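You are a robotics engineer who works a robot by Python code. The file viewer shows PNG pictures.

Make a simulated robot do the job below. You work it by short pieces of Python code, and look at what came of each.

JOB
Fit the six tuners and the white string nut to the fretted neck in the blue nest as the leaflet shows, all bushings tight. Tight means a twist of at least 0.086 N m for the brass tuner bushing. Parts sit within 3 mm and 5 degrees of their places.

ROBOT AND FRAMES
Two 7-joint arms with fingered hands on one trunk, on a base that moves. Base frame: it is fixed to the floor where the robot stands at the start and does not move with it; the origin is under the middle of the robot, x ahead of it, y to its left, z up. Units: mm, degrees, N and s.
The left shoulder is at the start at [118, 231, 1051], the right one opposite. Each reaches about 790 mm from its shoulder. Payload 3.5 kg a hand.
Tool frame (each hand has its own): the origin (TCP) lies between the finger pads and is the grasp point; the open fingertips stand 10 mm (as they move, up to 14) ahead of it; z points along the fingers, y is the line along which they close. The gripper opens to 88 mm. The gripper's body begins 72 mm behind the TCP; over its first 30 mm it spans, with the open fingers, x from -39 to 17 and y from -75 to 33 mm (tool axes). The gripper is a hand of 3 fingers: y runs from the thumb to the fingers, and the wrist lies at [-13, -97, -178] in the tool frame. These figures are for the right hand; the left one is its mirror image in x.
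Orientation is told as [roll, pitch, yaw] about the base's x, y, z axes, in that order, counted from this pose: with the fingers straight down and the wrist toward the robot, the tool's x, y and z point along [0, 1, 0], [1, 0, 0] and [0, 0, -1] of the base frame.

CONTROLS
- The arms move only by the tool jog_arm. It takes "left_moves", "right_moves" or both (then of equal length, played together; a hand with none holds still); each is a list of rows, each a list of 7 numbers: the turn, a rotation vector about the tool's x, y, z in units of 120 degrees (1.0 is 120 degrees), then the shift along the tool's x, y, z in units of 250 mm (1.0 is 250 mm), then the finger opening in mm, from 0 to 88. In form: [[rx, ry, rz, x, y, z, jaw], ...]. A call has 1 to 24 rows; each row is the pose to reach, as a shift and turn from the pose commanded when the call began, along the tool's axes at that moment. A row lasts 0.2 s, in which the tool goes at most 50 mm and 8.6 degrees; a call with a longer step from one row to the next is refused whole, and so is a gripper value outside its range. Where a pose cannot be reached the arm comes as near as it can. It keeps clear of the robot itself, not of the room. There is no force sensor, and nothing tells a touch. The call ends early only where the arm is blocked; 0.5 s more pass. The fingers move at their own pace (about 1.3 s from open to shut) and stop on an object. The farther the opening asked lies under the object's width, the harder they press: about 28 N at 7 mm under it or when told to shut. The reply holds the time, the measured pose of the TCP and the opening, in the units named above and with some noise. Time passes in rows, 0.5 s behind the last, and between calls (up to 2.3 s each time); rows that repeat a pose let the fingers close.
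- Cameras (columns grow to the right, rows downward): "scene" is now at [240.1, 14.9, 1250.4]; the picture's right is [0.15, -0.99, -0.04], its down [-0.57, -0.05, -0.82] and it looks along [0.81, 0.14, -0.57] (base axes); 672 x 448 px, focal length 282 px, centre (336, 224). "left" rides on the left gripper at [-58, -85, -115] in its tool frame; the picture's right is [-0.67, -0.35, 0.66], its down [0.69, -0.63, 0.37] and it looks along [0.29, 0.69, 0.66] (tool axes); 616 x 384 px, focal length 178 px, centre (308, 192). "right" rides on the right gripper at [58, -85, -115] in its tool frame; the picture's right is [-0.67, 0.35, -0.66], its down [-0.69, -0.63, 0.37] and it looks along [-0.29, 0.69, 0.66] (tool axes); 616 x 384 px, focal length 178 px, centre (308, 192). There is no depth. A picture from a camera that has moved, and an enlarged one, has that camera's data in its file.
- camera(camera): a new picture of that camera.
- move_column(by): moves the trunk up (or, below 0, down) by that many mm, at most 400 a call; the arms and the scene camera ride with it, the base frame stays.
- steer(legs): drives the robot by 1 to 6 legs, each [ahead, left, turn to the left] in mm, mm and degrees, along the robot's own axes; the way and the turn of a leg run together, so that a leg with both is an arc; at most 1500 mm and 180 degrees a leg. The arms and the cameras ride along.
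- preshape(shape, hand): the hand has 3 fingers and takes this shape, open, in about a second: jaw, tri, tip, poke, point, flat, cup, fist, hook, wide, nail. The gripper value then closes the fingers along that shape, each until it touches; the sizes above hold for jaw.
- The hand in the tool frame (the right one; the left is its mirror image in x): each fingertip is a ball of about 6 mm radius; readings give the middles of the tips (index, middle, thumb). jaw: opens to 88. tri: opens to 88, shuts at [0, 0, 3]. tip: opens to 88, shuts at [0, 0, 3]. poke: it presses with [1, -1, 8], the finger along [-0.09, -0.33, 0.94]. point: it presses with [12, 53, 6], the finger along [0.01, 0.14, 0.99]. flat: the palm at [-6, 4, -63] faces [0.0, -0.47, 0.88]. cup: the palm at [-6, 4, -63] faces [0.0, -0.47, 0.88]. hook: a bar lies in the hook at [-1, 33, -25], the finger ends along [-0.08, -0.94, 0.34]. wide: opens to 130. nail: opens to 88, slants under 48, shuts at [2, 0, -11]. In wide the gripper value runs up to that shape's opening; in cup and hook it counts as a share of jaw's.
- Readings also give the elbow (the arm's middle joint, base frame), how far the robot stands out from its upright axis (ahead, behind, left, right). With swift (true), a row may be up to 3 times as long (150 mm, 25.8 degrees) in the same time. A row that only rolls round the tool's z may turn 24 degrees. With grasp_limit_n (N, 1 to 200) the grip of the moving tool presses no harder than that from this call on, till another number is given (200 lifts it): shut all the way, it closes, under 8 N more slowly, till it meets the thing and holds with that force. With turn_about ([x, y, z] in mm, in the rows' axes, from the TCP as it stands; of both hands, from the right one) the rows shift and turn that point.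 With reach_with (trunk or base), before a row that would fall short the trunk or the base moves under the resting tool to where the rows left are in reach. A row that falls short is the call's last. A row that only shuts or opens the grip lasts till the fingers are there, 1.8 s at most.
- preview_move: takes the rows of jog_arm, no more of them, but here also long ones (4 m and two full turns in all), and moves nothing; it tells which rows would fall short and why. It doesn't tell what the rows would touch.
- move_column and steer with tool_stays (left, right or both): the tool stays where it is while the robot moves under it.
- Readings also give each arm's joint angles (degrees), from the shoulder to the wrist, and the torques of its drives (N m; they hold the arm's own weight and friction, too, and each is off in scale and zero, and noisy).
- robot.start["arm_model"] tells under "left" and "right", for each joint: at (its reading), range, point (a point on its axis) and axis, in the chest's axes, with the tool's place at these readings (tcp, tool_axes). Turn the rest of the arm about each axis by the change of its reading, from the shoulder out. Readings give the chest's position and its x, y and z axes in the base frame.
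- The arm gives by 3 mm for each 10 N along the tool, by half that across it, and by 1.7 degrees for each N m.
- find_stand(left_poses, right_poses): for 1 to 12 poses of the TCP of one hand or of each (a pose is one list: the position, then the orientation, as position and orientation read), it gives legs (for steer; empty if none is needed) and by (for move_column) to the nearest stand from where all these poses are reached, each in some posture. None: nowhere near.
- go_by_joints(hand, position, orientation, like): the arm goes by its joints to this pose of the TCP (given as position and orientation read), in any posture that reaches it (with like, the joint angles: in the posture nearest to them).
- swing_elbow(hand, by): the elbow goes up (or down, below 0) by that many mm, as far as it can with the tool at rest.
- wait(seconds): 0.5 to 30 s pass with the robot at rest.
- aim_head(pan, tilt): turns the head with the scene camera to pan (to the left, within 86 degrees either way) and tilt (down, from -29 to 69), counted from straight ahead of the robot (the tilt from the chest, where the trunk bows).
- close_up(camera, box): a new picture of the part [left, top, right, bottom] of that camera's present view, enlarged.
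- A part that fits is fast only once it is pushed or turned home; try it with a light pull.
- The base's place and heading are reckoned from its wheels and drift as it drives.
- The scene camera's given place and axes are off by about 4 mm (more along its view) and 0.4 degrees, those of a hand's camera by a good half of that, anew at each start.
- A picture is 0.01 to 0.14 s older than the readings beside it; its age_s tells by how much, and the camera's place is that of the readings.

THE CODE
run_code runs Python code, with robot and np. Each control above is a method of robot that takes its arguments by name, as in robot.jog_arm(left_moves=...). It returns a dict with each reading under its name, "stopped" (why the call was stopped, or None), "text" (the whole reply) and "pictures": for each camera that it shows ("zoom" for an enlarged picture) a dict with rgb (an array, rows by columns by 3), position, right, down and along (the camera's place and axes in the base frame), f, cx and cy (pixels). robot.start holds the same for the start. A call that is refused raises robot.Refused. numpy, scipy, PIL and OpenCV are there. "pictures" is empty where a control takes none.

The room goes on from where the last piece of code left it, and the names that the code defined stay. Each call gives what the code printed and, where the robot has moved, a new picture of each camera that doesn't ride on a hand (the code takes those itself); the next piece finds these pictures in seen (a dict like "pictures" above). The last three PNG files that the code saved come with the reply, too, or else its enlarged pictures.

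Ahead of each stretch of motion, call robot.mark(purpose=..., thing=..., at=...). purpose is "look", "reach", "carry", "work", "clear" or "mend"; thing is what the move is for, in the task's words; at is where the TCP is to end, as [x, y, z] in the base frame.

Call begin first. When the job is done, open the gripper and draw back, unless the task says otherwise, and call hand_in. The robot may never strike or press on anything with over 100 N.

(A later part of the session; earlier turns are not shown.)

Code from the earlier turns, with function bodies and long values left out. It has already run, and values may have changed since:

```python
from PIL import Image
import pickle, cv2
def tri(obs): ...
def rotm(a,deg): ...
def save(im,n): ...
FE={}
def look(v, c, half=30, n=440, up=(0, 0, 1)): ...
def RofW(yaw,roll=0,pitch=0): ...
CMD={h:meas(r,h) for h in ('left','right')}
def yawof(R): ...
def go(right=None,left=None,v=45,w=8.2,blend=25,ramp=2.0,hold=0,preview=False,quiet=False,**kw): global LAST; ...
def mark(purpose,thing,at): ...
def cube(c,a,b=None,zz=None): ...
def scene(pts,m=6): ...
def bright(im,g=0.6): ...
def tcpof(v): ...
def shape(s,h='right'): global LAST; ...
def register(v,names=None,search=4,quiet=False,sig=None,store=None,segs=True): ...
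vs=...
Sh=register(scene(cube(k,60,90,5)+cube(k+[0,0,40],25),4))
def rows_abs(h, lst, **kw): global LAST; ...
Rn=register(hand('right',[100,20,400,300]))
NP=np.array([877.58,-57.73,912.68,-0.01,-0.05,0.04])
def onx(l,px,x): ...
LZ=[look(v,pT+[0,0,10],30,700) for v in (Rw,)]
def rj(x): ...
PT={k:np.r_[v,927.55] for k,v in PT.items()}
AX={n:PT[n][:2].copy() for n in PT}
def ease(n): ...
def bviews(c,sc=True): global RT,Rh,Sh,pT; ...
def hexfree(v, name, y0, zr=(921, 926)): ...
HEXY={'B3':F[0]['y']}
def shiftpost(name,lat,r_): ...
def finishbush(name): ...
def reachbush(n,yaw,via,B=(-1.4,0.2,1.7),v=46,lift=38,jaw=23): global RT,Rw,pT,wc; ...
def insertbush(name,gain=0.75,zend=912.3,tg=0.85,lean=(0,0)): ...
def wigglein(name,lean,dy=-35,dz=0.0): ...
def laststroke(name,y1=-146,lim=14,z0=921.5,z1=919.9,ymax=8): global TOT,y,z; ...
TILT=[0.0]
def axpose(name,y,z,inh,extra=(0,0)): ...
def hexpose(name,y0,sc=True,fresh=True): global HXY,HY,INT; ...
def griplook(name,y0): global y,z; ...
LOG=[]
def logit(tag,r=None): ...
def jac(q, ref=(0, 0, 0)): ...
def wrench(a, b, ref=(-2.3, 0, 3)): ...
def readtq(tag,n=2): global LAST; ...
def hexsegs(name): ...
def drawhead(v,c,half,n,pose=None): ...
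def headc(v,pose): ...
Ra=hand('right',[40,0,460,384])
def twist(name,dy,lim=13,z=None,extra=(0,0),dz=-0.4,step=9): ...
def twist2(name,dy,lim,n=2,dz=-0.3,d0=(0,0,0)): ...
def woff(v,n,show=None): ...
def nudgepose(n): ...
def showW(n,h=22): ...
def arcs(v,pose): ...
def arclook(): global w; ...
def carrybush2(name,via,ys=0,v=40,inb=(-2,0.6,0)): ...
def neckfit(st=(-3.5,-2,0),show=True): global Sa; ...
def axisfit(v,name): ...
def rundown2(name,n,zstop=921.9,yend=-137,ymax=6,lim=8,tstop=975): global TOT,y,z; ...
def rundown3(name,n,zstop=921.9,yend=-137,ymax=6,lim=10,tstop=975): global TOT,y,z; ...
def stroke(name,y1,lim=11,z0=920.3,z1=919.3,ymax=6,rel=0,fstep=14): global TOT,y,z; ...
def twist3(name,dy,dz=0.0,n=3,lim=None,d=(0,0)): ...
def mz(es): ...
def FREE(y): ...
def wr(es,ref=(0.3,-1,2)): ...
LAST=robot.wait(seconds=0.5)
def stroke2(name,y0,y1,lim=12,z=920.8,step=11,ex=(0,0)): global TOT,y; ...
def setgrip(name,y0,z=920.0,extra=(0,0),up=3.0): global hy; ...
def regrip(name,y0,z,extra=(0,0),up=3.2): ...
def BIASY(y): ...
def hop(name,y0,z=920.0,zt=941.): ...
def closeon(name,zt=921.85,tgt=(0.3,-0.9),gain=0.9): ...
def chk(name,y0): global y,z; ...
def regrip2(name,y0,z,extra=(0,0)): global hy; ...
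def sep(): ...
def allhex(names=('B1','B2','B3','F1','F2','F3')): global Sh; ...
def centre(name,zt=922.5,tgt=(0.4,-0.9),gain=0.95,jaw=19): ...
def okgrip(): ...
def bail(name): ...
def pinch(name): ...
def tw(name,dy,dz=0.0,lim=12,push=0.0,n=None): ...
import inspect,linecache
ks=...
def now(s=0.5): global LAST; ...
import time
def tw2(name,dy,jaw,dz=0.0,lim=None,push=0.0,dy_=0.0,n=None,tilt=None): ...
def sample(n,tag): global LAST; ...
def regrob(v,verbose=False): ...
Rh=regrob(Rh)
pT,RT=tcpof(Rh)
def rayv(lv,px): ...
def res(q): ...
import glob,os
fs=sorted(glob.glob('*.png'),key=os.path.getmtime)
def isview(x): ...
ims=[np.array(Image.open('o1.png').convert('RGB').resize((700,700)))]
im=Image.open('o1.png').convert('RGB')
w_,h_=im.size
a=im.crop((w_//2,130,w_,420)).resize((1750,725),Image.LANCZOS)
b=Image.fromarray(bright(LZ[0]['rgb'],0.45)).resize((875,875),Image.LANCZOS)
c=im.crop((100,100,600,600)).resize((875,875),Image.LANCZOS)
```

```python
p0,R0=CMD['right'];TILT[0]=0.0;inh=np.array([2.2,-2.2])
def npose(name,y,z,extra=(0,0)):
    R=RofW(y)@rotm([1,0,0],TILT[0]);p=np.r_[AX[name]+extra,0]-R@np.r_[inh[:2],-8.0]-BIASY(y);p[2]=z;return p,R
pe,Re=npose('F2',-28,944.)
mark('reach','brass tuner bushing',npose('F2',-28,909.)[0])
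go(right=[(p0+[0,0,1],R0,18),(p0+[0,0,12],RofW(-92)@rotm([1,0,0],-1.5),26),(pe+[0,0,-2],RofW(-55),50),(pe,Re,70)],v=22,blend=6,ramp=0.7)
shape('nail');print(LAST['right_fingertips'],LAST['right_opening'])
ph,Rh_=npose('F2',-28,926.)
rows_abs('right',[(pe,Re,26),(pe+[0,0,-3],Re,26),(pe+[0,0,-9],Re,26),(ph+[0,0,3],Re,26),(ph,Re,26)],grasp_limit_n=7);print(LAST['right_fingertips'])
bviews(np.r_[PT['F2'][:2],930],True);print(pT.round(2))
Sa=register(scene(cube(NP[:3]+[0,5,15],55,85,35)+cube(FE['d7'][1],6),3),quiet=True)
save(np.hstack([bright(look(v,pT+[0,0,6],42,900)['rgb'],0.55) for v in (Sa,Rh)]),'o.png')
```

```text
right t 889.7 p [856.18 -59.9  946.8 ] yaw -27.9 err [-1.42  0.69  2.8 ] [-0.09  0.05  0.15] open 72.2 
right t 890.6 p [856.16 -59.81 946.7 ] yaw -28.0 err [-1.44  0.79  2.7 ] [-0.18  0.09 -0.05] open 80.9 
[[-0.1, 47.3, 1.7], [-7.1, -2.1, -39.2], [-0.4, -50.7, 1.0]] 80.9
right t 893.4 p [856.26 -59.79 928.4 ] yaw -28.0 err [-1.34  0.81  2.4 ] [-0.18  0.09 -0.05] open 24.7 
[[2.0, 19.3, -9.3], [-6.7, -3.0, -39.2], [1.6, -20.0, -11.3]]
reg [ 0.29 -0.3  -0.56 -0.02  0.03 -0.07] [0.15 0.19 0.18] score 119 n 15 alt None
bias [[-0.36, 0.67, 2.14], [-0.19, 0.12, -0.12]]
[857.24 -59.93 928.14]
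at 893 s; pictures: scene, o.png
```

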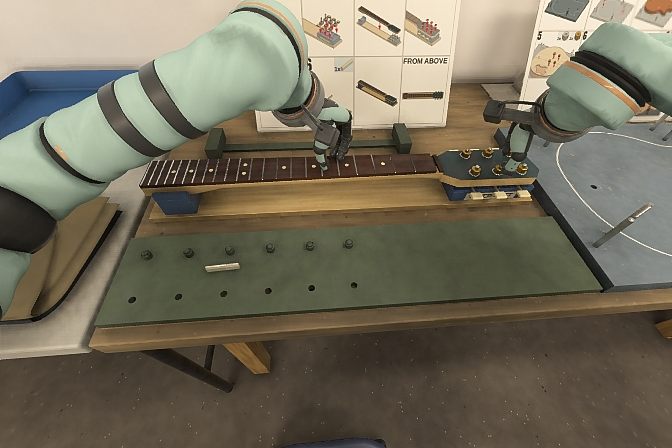

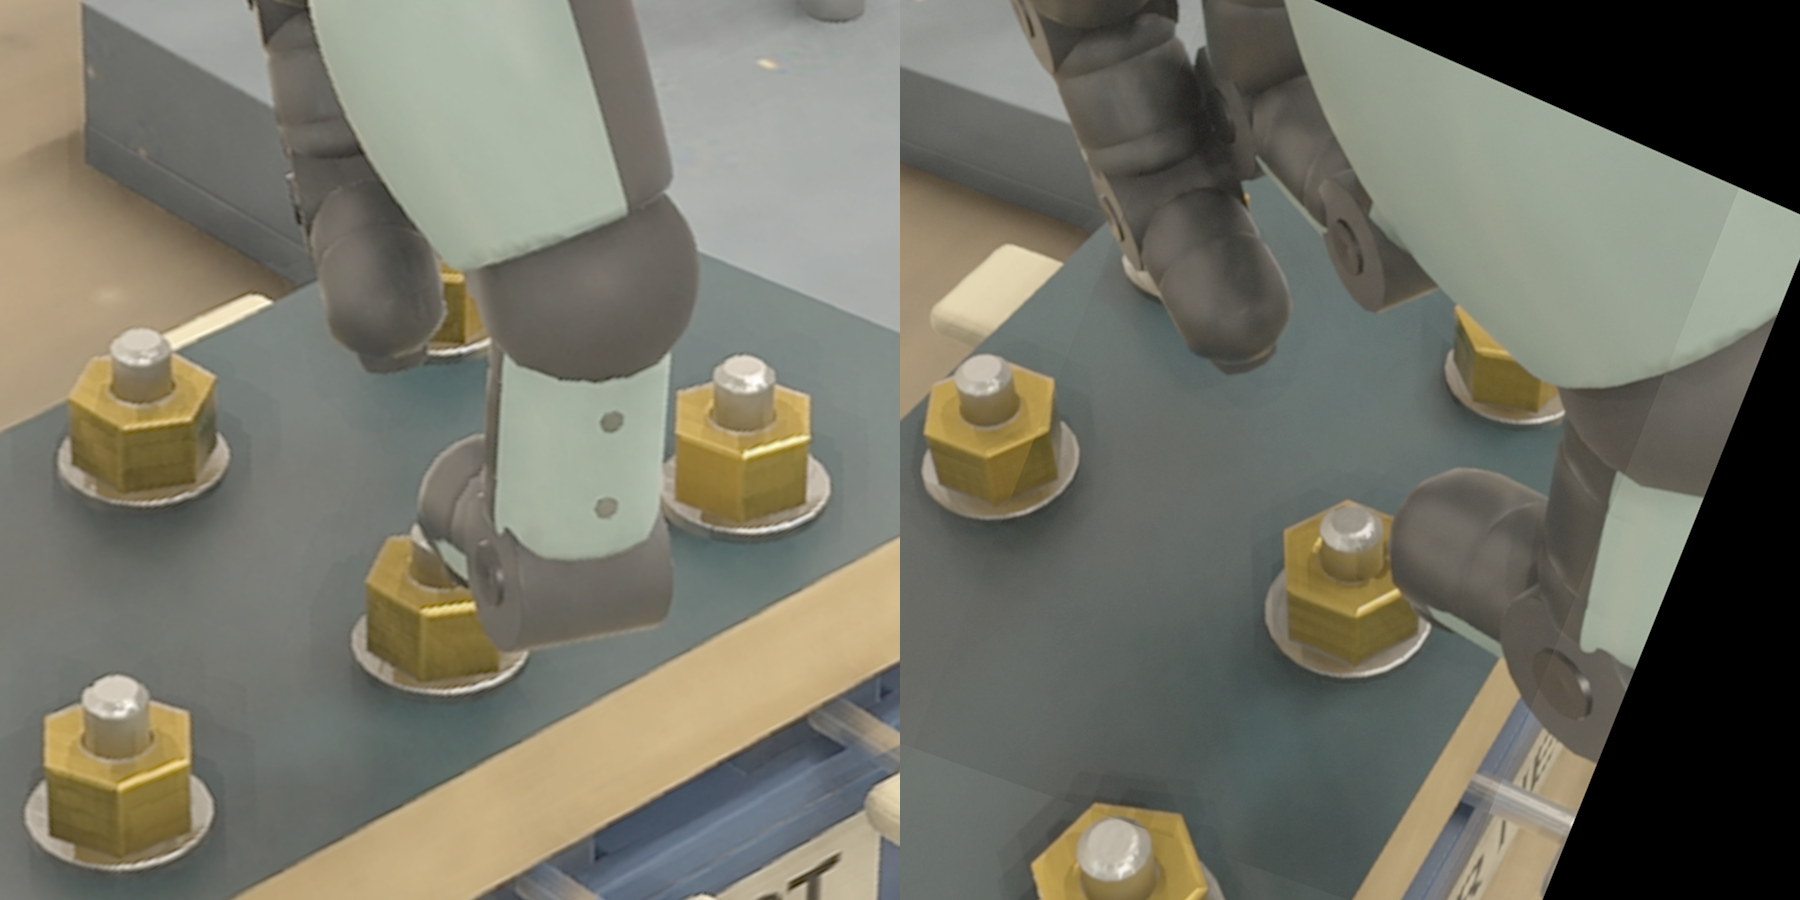

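```python
ci=pT+RT@[2,15,-5];ct=pT+RT@[2,-30,-8]
LV=[look(v,c,hf,700) for c,hf in ((ci,12),(ct,22)) for v in (Sa,Rh)]
ims=[]
for lv in LV:
    im=bright(lv['rgb'],0.5).copy()
    for g in range(0,700,100):
        cv2.line(im,(g,0),(g,8),(255,255,0),1);cv2.line(im,(0,g),(8,g),(255,255,0),1)
    ims.append(im)
save(np.vstack([np.hstack(ims[:2]),np.hstack(ims[2:])]),'o.png')
AH={n:hexfree(Sa,n,HEXY[n],zr=(921,923.5)) for n in ('F1','F3','B1')}
for n,f in AH.items(): print(n,f['xy'].round(2),'z %.2f y %.1f sc %d'%(f['z'],f['y'],f['score']))
```

```text
F1 [856.23 -18.2 ] z 921.96 y -69.5 sc 1116
F3 [856.34 -98.22] z 921.96 y -137.0 sc 1025
B1 [899.96 -18.41] z 921.95 y -132.5 sc 831
at 893 s; pictures: o.png
```

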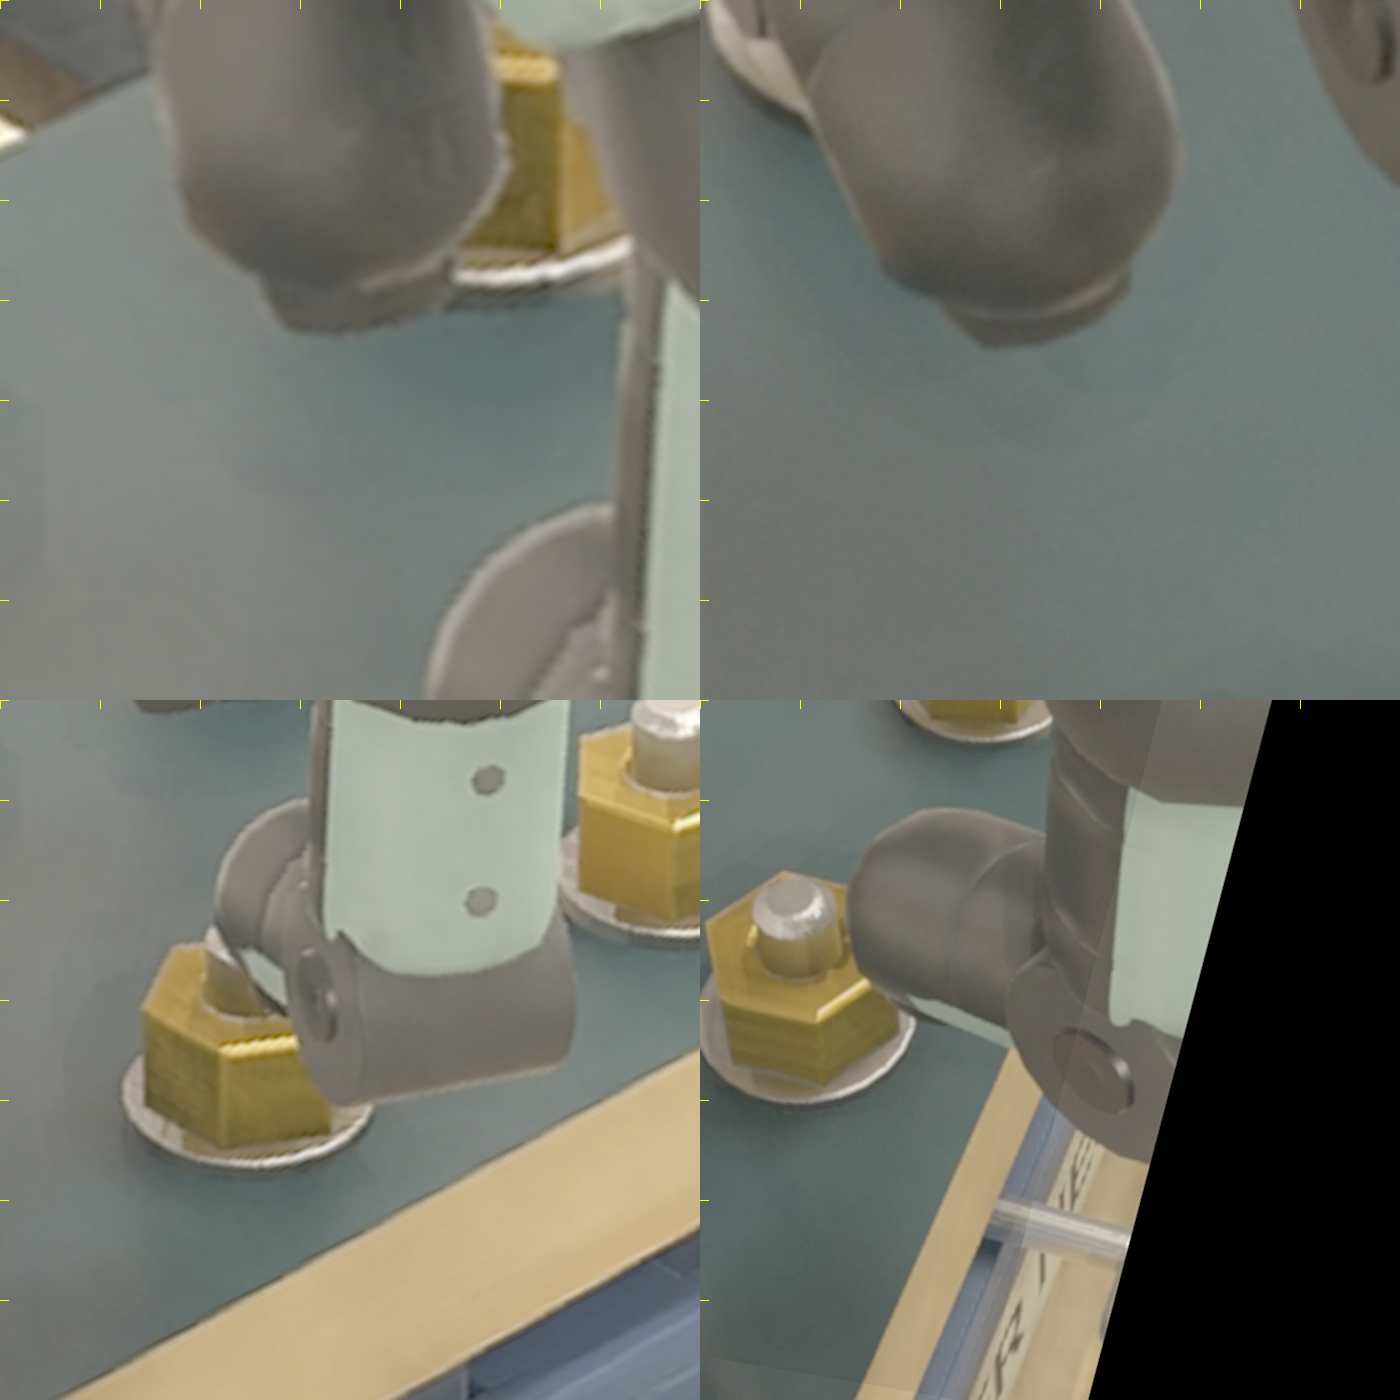

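```python
for a,b in (((288,330),(288,346)),((440,308),(428,292))):
    X,e=tri([(LV[0],*a),(LV[1],*b)]);print('nail',((X-pT)@RT).round(1),e)
X,e=tri([(LV[2],318,297),(LV[3],395,370)]);print('thumb pin',((X-pT)@RT).round(1),e)
for x_ in (5,4): print('onx',onx(LV[0],(288,330),x_),onx(LV[1],(288,346),x_))
print('onx pin',onx(LV[2],(318,297),10),onx(LV[3],(395,370),10))
print('axis in tool',(RT.T@(np.r_[AX['F2'],918]-pT)).round(2))
```

```text
nail [ 4.1 15.5 -5.8] [0.05, 0.05]
nail [-1.3 15.4 -5.9] [0.01, 0.01]
thumb pin [  6.4 -38.5 -18.3] [0.1, 0.1]
onx [ 5.  11.6 -8.4] [ 5.  13.8 -7.5]
onx [ 4.  15.8 -5.7] [ 4.  15.8 -5.5]
onx pin [ 10.  -52.4 -28.2] [ 10.  -42.  -24.9]
axis in tool [ 1.39 -2.3  10.14]
at 893 s; pictures: none, as the robot has not moved
```

```python
inh=np.array([1.8,-1.6]);p0,R0=CMD['right']
a=RT.T@(np.r_[AX['F2'],918]-pT);p1=p0+R0@np.r_[a[:2]-inh,0];p1[2]=p0[2]+910.3-pT[2]
mark('reach','brass tuner bushing',p1)
rows_abs('right',[(np.r_[p1[:2],z_],R0,26) for z_ in (p0[2]-4,p0[2]-10,p1[2]+2.5,p1[2])]);logit('F2 nfree')
def nlook(name,y0=None,sc=True,half=26):
    global INT,HF
    bviews(np.r_[PT[name][:2],924],sc);INT=RT.T@(np.r_[AX[name],918.5]-pT);y0=HEXY[name] if y0 is None else y0
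    HF=[hexfree(v,name,y0,zr=(921,923.5)) for v in ((Sh,Rh) if sc else (Rh,))];t=LAST['right_fingertips']
    print('TCP',pT.round(2),'yaw %.1f'%yawof(RT),'axis in tool',INT.round(2),'| hex',[(f['y'],round(f['z'],2),int(f['score'])) for f in HF],'| op',LAST['right_opening'],t)
    save(np.hstack([bright(look(v,np.r_[PT[name][:2],921],half,800)['rgb'],0.55) for v in ((Sh,Rh) if sc else (Rh,))]),'o.png')
nlook('F2',-29)
```

```text
right t 894.5 p [854.21 -60.79 911.  ] yaw -28.0 err [-2.58 -0.16  2.84] [-0.18  0.09 -0.05] open 24.7 
reg [ 1.01 -0.03 -0.57 -0.03  0.01 -0.05] [0.13 0.18 0.16] score 114 n 14 alt (85, array([-0.2,  0.5,  0.6]))
bias [[-1.09, -0.5, 2.41], [-0.2, 0.1, -0.1]]
TCP [855.7  -61.13 910.56] yaw -28.1 axis in tool [ 3.11 -1.51 -7.95] | hex [(-28.0, 922.3, 416), (-26.5, 922.43, 986)] | op 24.7 [[2.0, 19.3, -9.3], [-6.7, -3.0, -39.2], [1.6, -20.0, -11.3]]
at 895 s; pictures: scene, o.png
```

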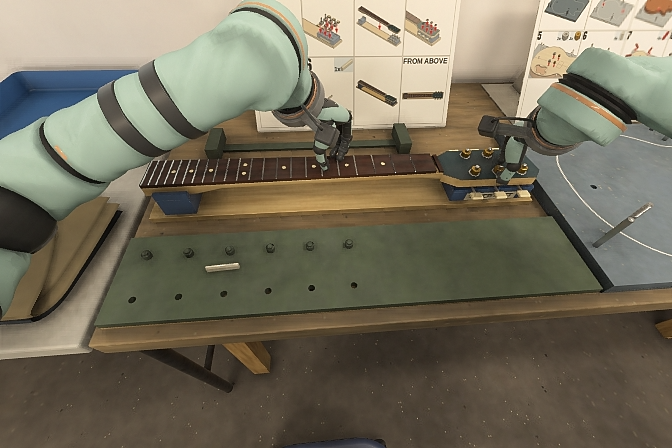

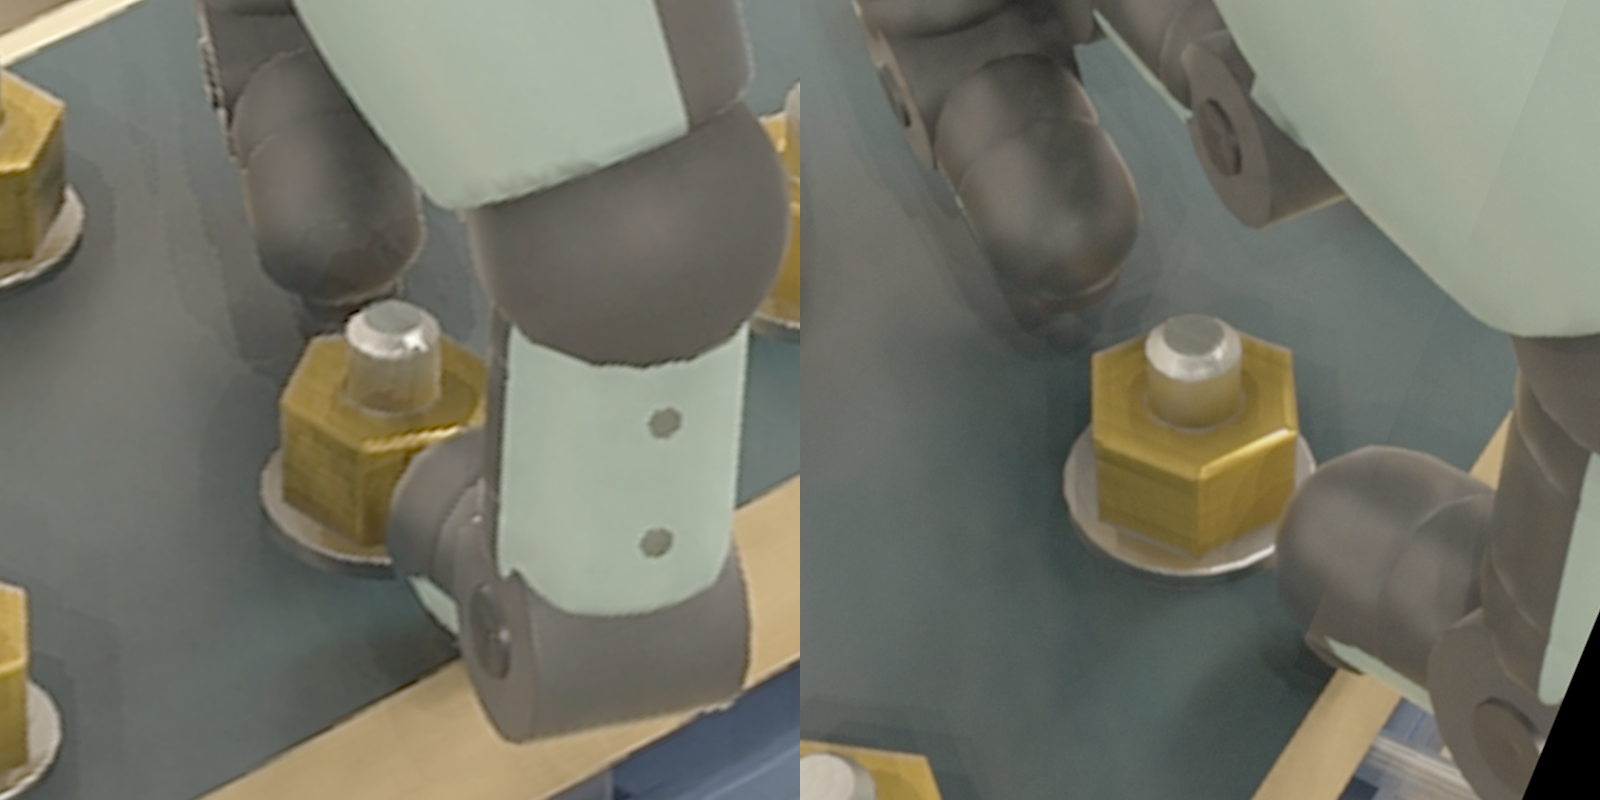

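```python
p0,R0=CMD['right'];p1=p0+R0@np.r_[(INT[:2]-inh)*0.85,0]
mark('work','brass tuner bushing',p1)
rows_abs('right',[(p1,R0,22),(p1,R0,0)],grasp_limit_n=7);logit('F2 ngrip');print(LAST['right_joint torques'],LOG[-2]['t'])
nlook('F2',-29)
```

```text
right t 896.2 p [855.4  -59.55 910.8 ] yaw -28.0 err [-1.98  0.14  2.64] [-0.18  0.09 -0.05] open 8.3 
[10.77, -0.45, 5.72, -0.78, 0.28, 0.04, -0.06] [11.37 -0.93  6.21 -1.87 -0.38 -0.11 -0.03]
reg [ 0.88 -0.31 -0.19 -0.01 -0.   -0.02] [0.13 0.18 0.17] score 103 n 1 alt (101, array([ 0.7, -0. ,  0.2]))
bias [[-0.51, -0.31, 2.27], [-0.18, 0.09, -0.07]]
TCP [856.87 -59.99 910.42] yaw -28.1 axis in tool [ 1.56 -2.   -8.08] | hex [(-11.5, 922.77, 206), (-26.0, 922.32, 384)] | op 8.3 [[2.9, 8.7, -10.2], [-7.4, -2.9, -44.0], [2.6, -12.5, -11.2]]
at 896 s; pictures: scene, o.png
```

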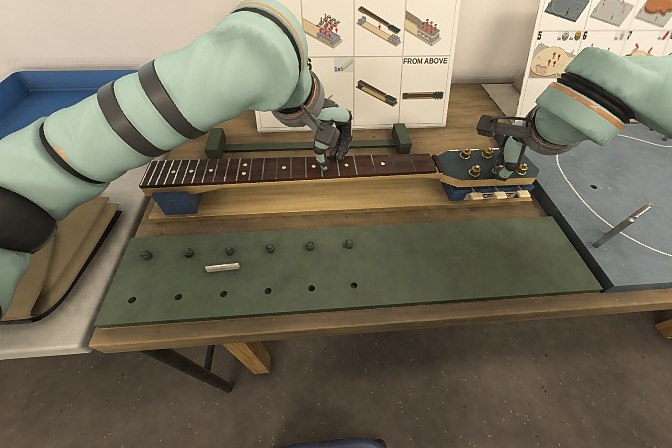

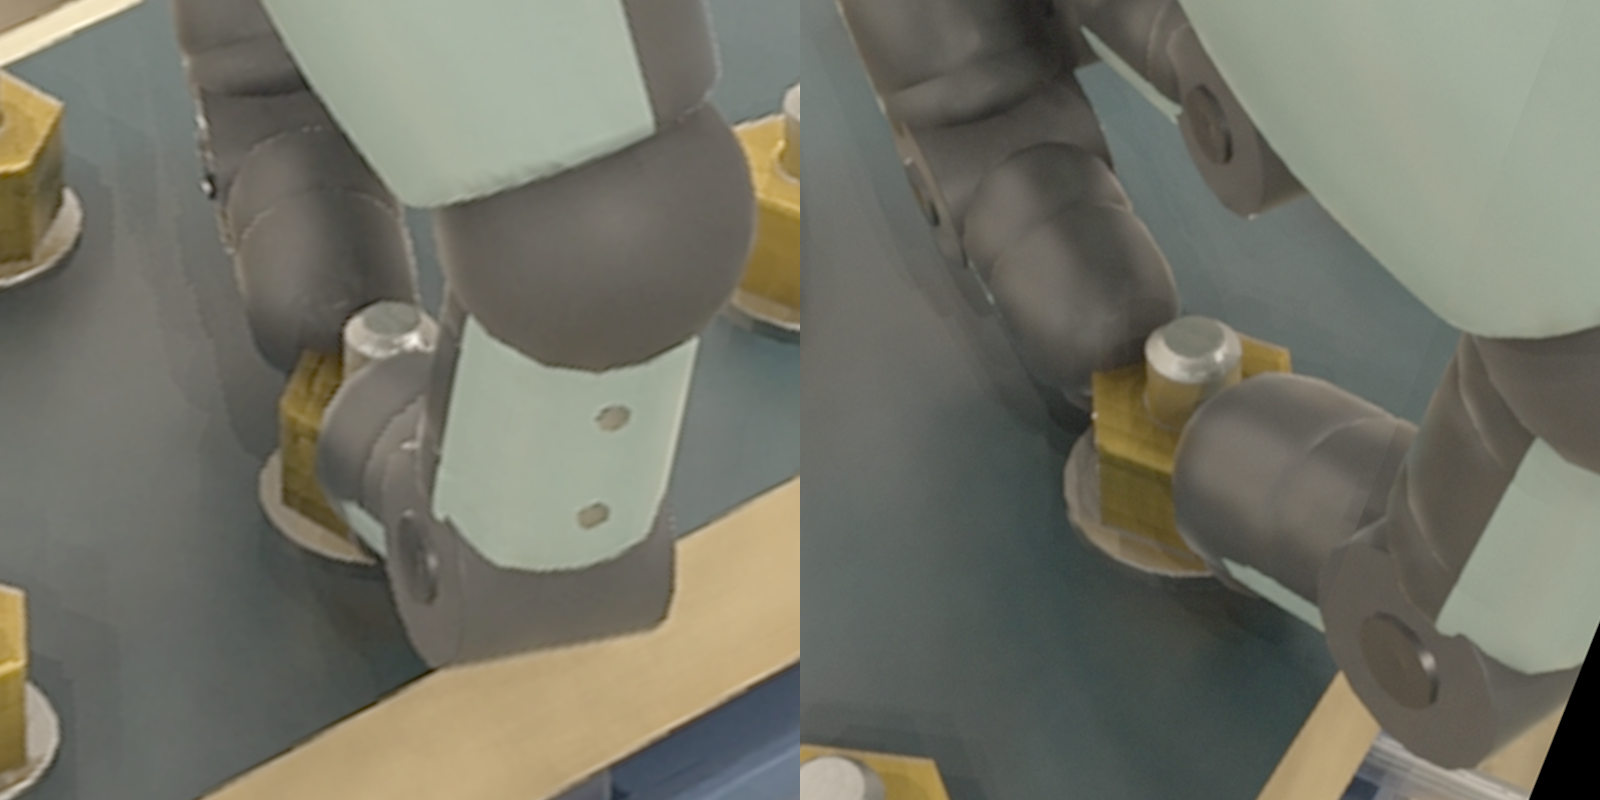

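```python
inh=np.array([2.0,-1.9])
def ntw(name,dy,lim=None,dz=0.0,d=(0,0),n=None,jaw=0):
    p0,R0=CMD['right'];y0=yawof(R0);e=p0-npose(name,y0,p0[2])[0];rows=[];n=n or max(1,int(np.ceil(abs(dy)/9.0)))
    dd=RofW(y0+dy)@np.r_[d,0]
    for k in range(1,n+1):
        p,R=npose(name,y0+dy*k/n,p0[2]+dz*k/n);rows.append((p+e+dd*k/n,R,jaw))
    mark('work','brass tuner bushing',rows[-1][0])
    r=rows_abs('right',rows,**({} if lim is None else dict(grasp_limit_n=lim)));logit(name+' ntwist')
    print('   ',LAST['right_fingertips'],'sep %.1f'%sep(),LAST['right_joint torques']);return r
ntw('F2',-45,lim=12,d=(-0.3,-0.2))
nlook('F2',-70)
```

```text
right t 897.8 p [853.85 -59.43 914.7 ] yaw -72.7 err [-1.82 -0.47  6.54] [ 0.22 -0.04  0.25] open 6.0 
    [[2.9, 8.7, -10.2], [-7.2, -1.6, -48.9], [2.3, -9.5, -13.0]] sep 18.2 [9.81, -1.42, 3.76, 0.71, 1.16, -0.07, -0.14]
reg [-0.59 -0.83 -0.21  0.02 -0.06 -0.03] [0.15 0.11 0.1 ] score 123 n 15 alt None
bias [[-1.55, -1.16, 5.27], [0.24, -0.09, 0.22]]
TCP [854.13 -60.12 913.42] yaw -72.8 axis in tool [ 2.39 -1.87 -5.07] | hex [(-75.5, 920.91, 415), (-71.0, 921.48, 362)] | op 6.0 [[2.9, 8.7, -10.2], [-7.2, -1.6, -48.9], [2.3, -9.5, -13.0]]
at 898 s; pictures: scene, o.png
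```

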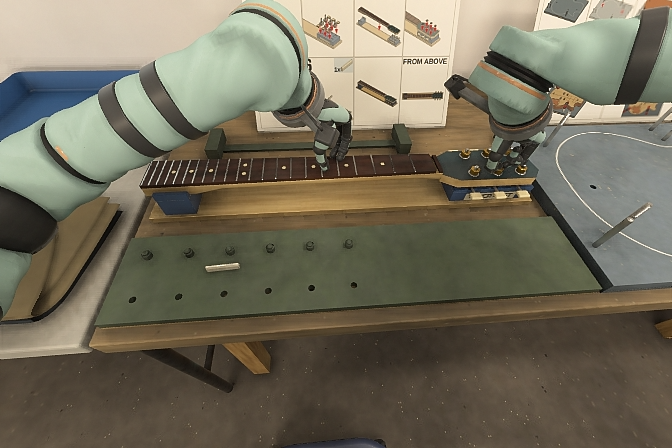

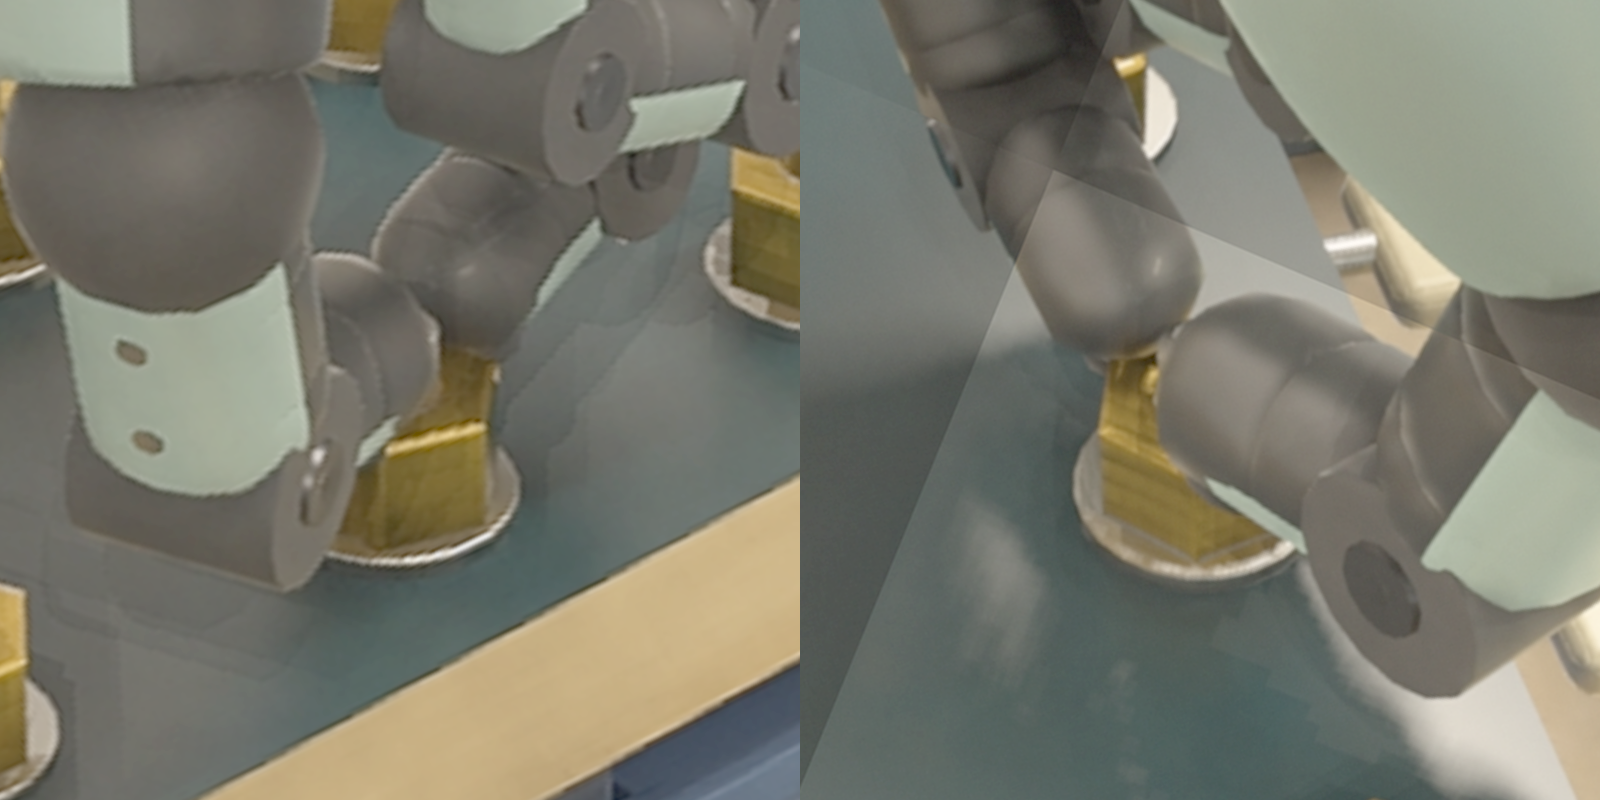

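```python
ntw('F2',-50,dz=-0.8,d=(0.3,0))
nlook('F2',-120)
```

```text
right t 899.4 p [851.76 -58.61 912.9 ] yaw -122.8 err [-3.16 -1.34  5.54] [-0.03  0.14  0.15] open 6.0 
    [[3.6, 8.3, -10.4], [-7.2, -1.6, -48.9], [1.4, -9.4, -13.2]] sep 17.7 [11.94, -0.37, 4.75, -1.46, 0.64, -0.31, -0.11]
reg [-0.5   0.4   0.5  -0.1  -0.04 -0.16] [0.12 0.14 0.14] score 136 n 15 alt None
bias [[-3.19, -0.71, 6.08], [-0.13, 0.1, -0.01]]
TCP [851.73 -57.99 913.43] yaw -123.0 axis in tool [ 3.27 -2.51 -5.08] | hex [(-134.0, 921.76, 571), (-129.5, 923.61, 456)] | op 6.0 [[3.6, 8.3, -10.4], [-7.2, -1.6, -48.9], [1.4, -9.4, -13.2]]
at 899 s; pictures: scene, o.png
```

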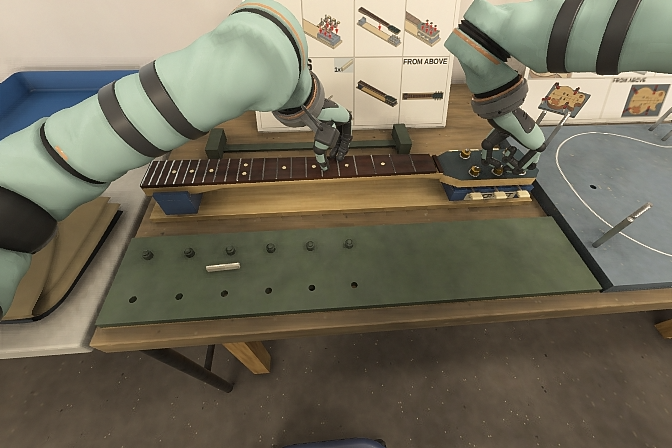

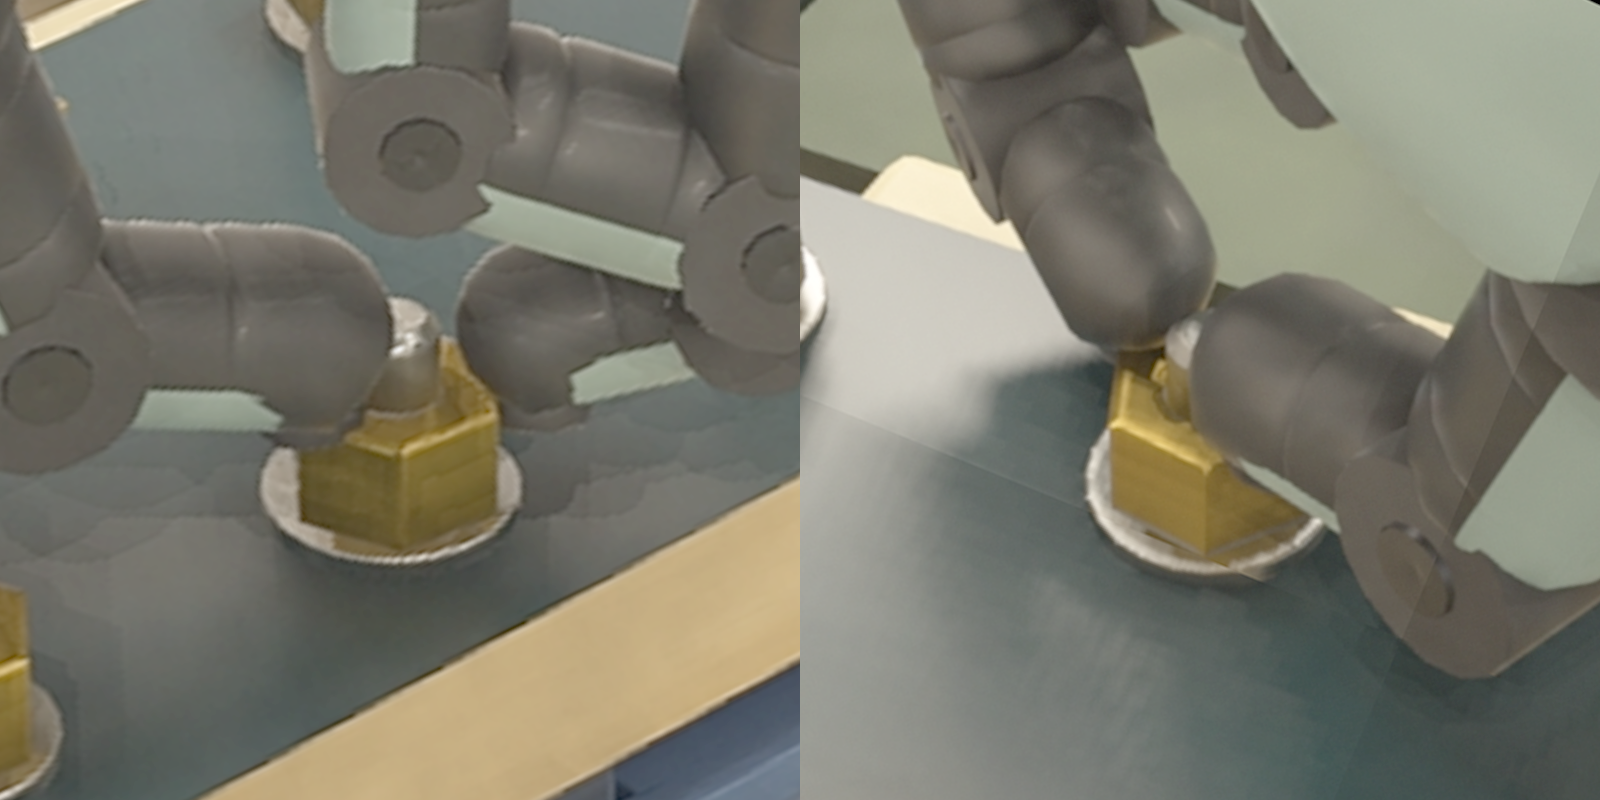

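```python
def nregrip(name,y0,z,zup=916.8,jaw=22,extra=(0,0),rel=True):
    p0,R0=CMD['right'];ya=yawof(R0);pe,Re=npose(name,y0,z,extra);rows=[]
    pu=np.r_[p0[:2],max(p0[2]+4,911.5)];rows.append((pu,R0,jaw))
    n=max(3,int(np.ceil(abs(y0-ya)/15.)));ts=ease(n)
    for k,t in enumerate(ts):
        p,R=npose(name,ya+(y0-ya)*t,zup,extra);rows.append((p,R,jaw))
    rows[1]=(np.r_[rows[1][0][:2],zup-1],rows[1][1],jaw)
    rows+=[(np.r_[pe[:2],(zup+z)/2-1],Re,jaw),(pe,Re,jaw)]
    mark('reach','brass tuner bushing',pe);rows_abs('right',rows,grasp_limit_n=4);logit(name+' nfree');print(LAST['right_joint torques'])
TILT[0]=-2.0
nregrip('F2',-12,907.3)
nlook('F2',-14)
```

```text
right t 901.9 p [855.6  -61.65 909.5 ] yaw -11.8 err [-2.59 -1.43  2.2 ] [0.16 0.27 0.15] open 22.2 
[10.85, -0.52, 6.5, -1.6, -0.35, -0.2, 0.06]
reg [ 1.34  0.43 -0.42  0.02  0.02  0.01] [0.1  0.19 0.2 ] score 107 n 15 alt None
bias [[-0.92, -0.62, 1.71], [0.18, 0.29, 0.16]]
TCP [857.28 -60.84 909.01] yaw -11.8 axis in tool [ 2.85 -1.77 -9.54] | hex [(-10.5, 921.87, 653), (-9.0, 922.13, 902)] | op 22.2 [[2.0, 16.6, -10.6], [-7.2, -4.1, -40.6], [2.2, -17.3, -11.8]]
at 902 s; pictures: scene, o.png
```

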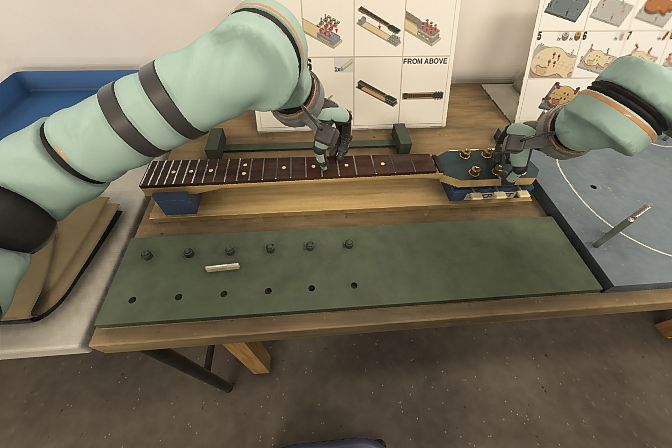

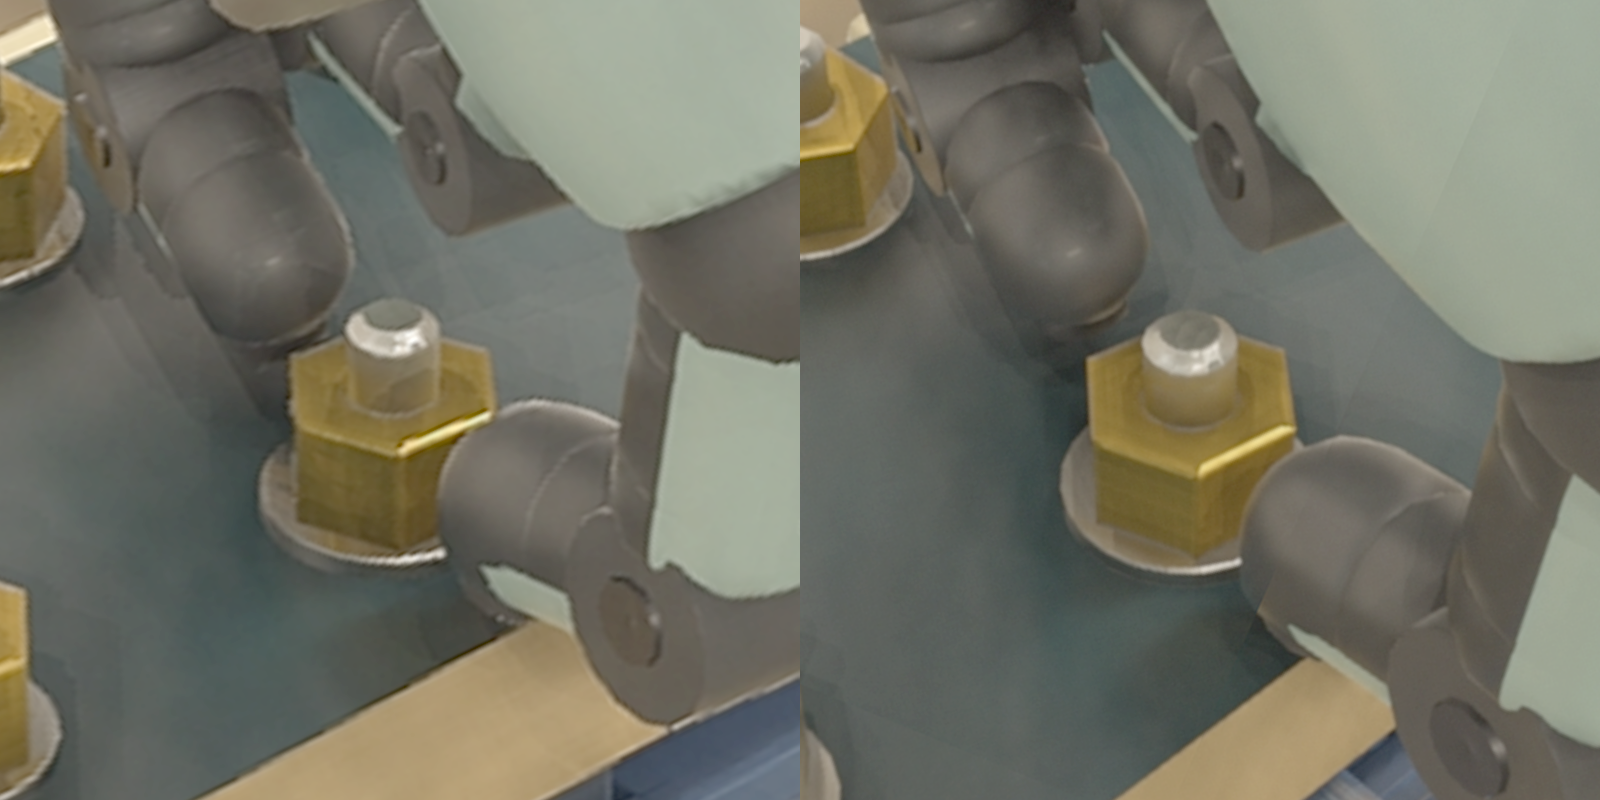

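```python
HEXY['F2']=-70.;hexsegs('F2')
FB=sample(3,'F2 nfree')
p0,R0=CMD['right'];p1=p0+R0@np.r_[(INT[:2]-inh)*0.8,0]
mark('work','brass tuner bushing',p1)
rows_abs('right',[(p1,R0,19),(p1,R0,0)],grasp_limit_n=6);logit('F2 ngrip');print(LAST['right_joint torques'],sep())
nlook('F2',-10)
```

```text
F2 nfree mean [10.925 -0.952  6.422 -1.735 -0.358 -0.208  0.032] sd [0.07  0.326 0.222 0.149 0.025 0.03  0.019]
    [[2.0, 16.6, -10.6], [2.2, -17.3, -11.8]] sep 33.9 op 22.2 z [855.6 -61.6 909.6]
right t 904.7 p [856.09 -59.41 909.3 ] yaw -12.0 err [-2.34  0.16  2.  ] [0.26 0.25 0.06] open 9.8 
[10.27, -0.98, 6.45, -0.88, -0.22, -0.21, 0.08] 21.3
reg [ 1.14 -0.92 -0.38 -0.01  0.03  0.02] [0.1  0.19 0.2 ] score 101 n 14 alt (56, array([-0.8, -0.1,  0.7]))
bias [[-0.49, -0.32, 2.07], [0.25, 0.28, 0.07]]
TCP [857.95 -59.9  909.37] yaw -11.9 axis in tool [ 1.79 -2.25 -9.19] | hex [(-9.0, 921.7, 308), (-8.0, 921.97, 490)] | op 9.8 [[2.4, 8.5, -10.5], [-6.6, -2.4, -41.9], [2.0, -12.8, -11.2]]
at 905 s; pictures: scene, o.png
```

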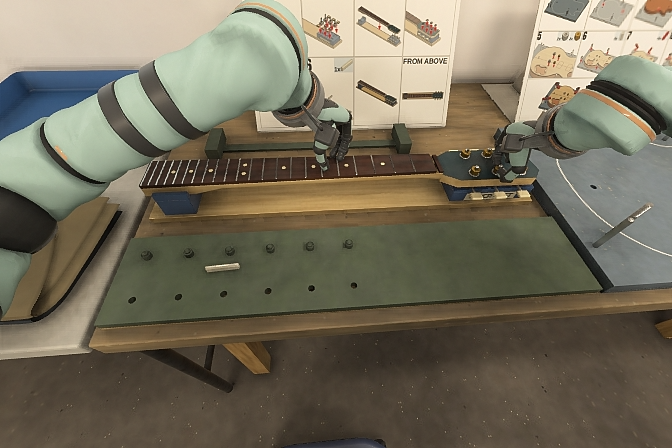

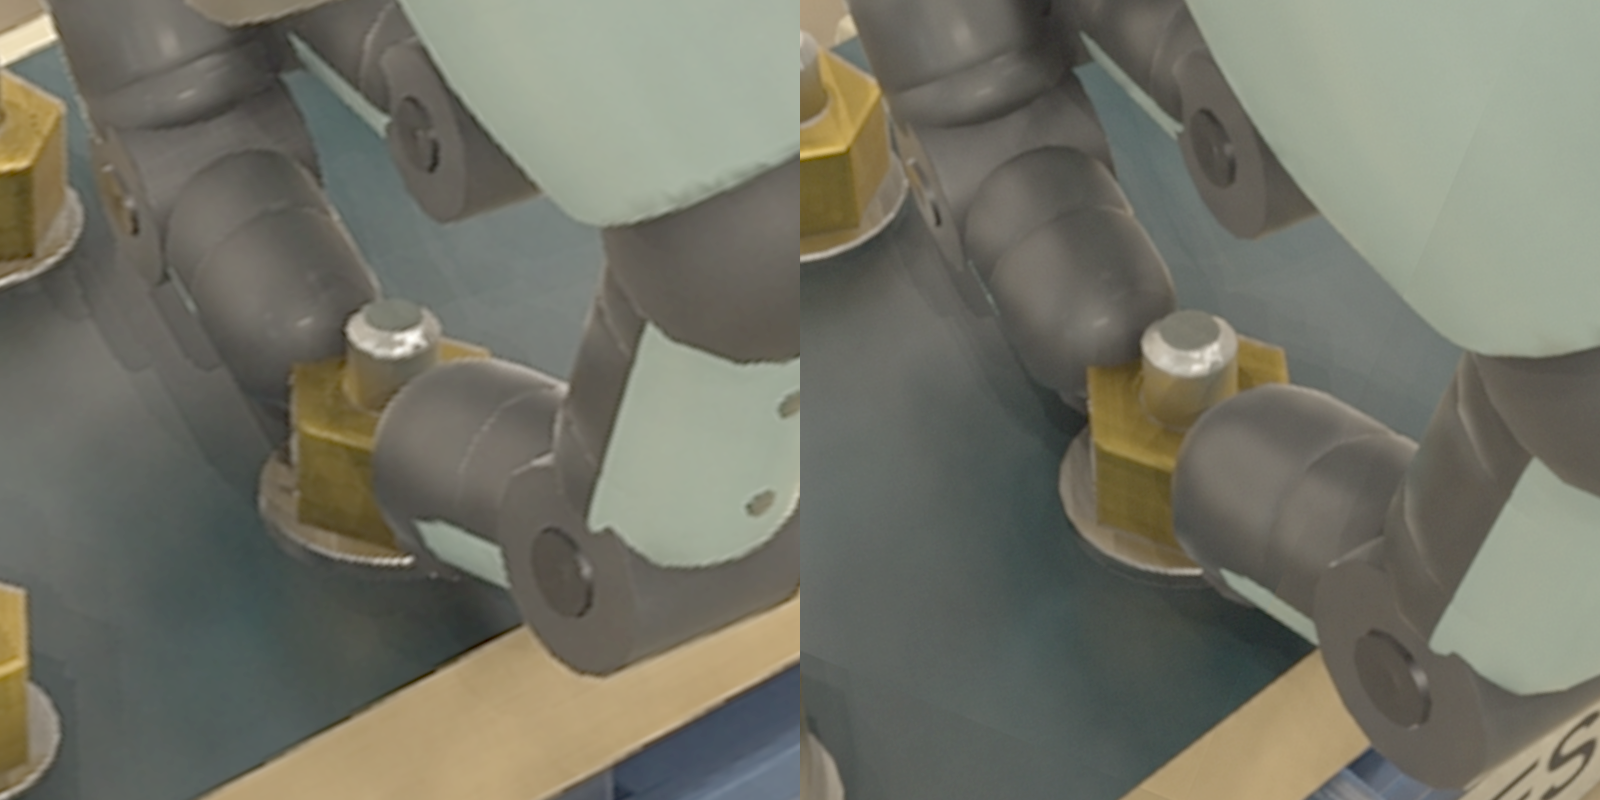

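```python
ntw('F2',-12,dz=-3.0,n=3,d=(-0.1,-0.2))
nlook('F2',-18)
```

```text
right t 905.8 p [855.6 -59.  909.6] yaw -23.7 err [-2.23  0.75  5.3 ] [ 0.09 -0.04  0.35] open 8.3 
    [[2.4, 8.5, -10.5], [-6.9, -2.3, -48.9], [2.1, -12.4, -11.6]] sep 20.9 [9.3, -1.12, 4.69, -0.84, 0.16, 0.48, -0.06]
reg [ 0.74 -0.39 -0.65 -0.01 -0.03 -0.03] [0.11 0.19 0.18] score 107 n 15 alt None
bias [[-0.6, 0.45, 4.52], [0.08, -0.07, 0.32]]
TCP [857.23 -59.3  908.82] yaw -23.7 axis in tool [ 0.97 -1.58 -9.74] | hex [(-11.0, 922.06, 265), (-19.5, 921.6, 422)] | op 8.3 [[2.4, 8.5, -10.5], [-6.9, -2.3, -48.9], [2.1, -12.4, -11.6]]
at 906 s; pictures: scene, o.png
```

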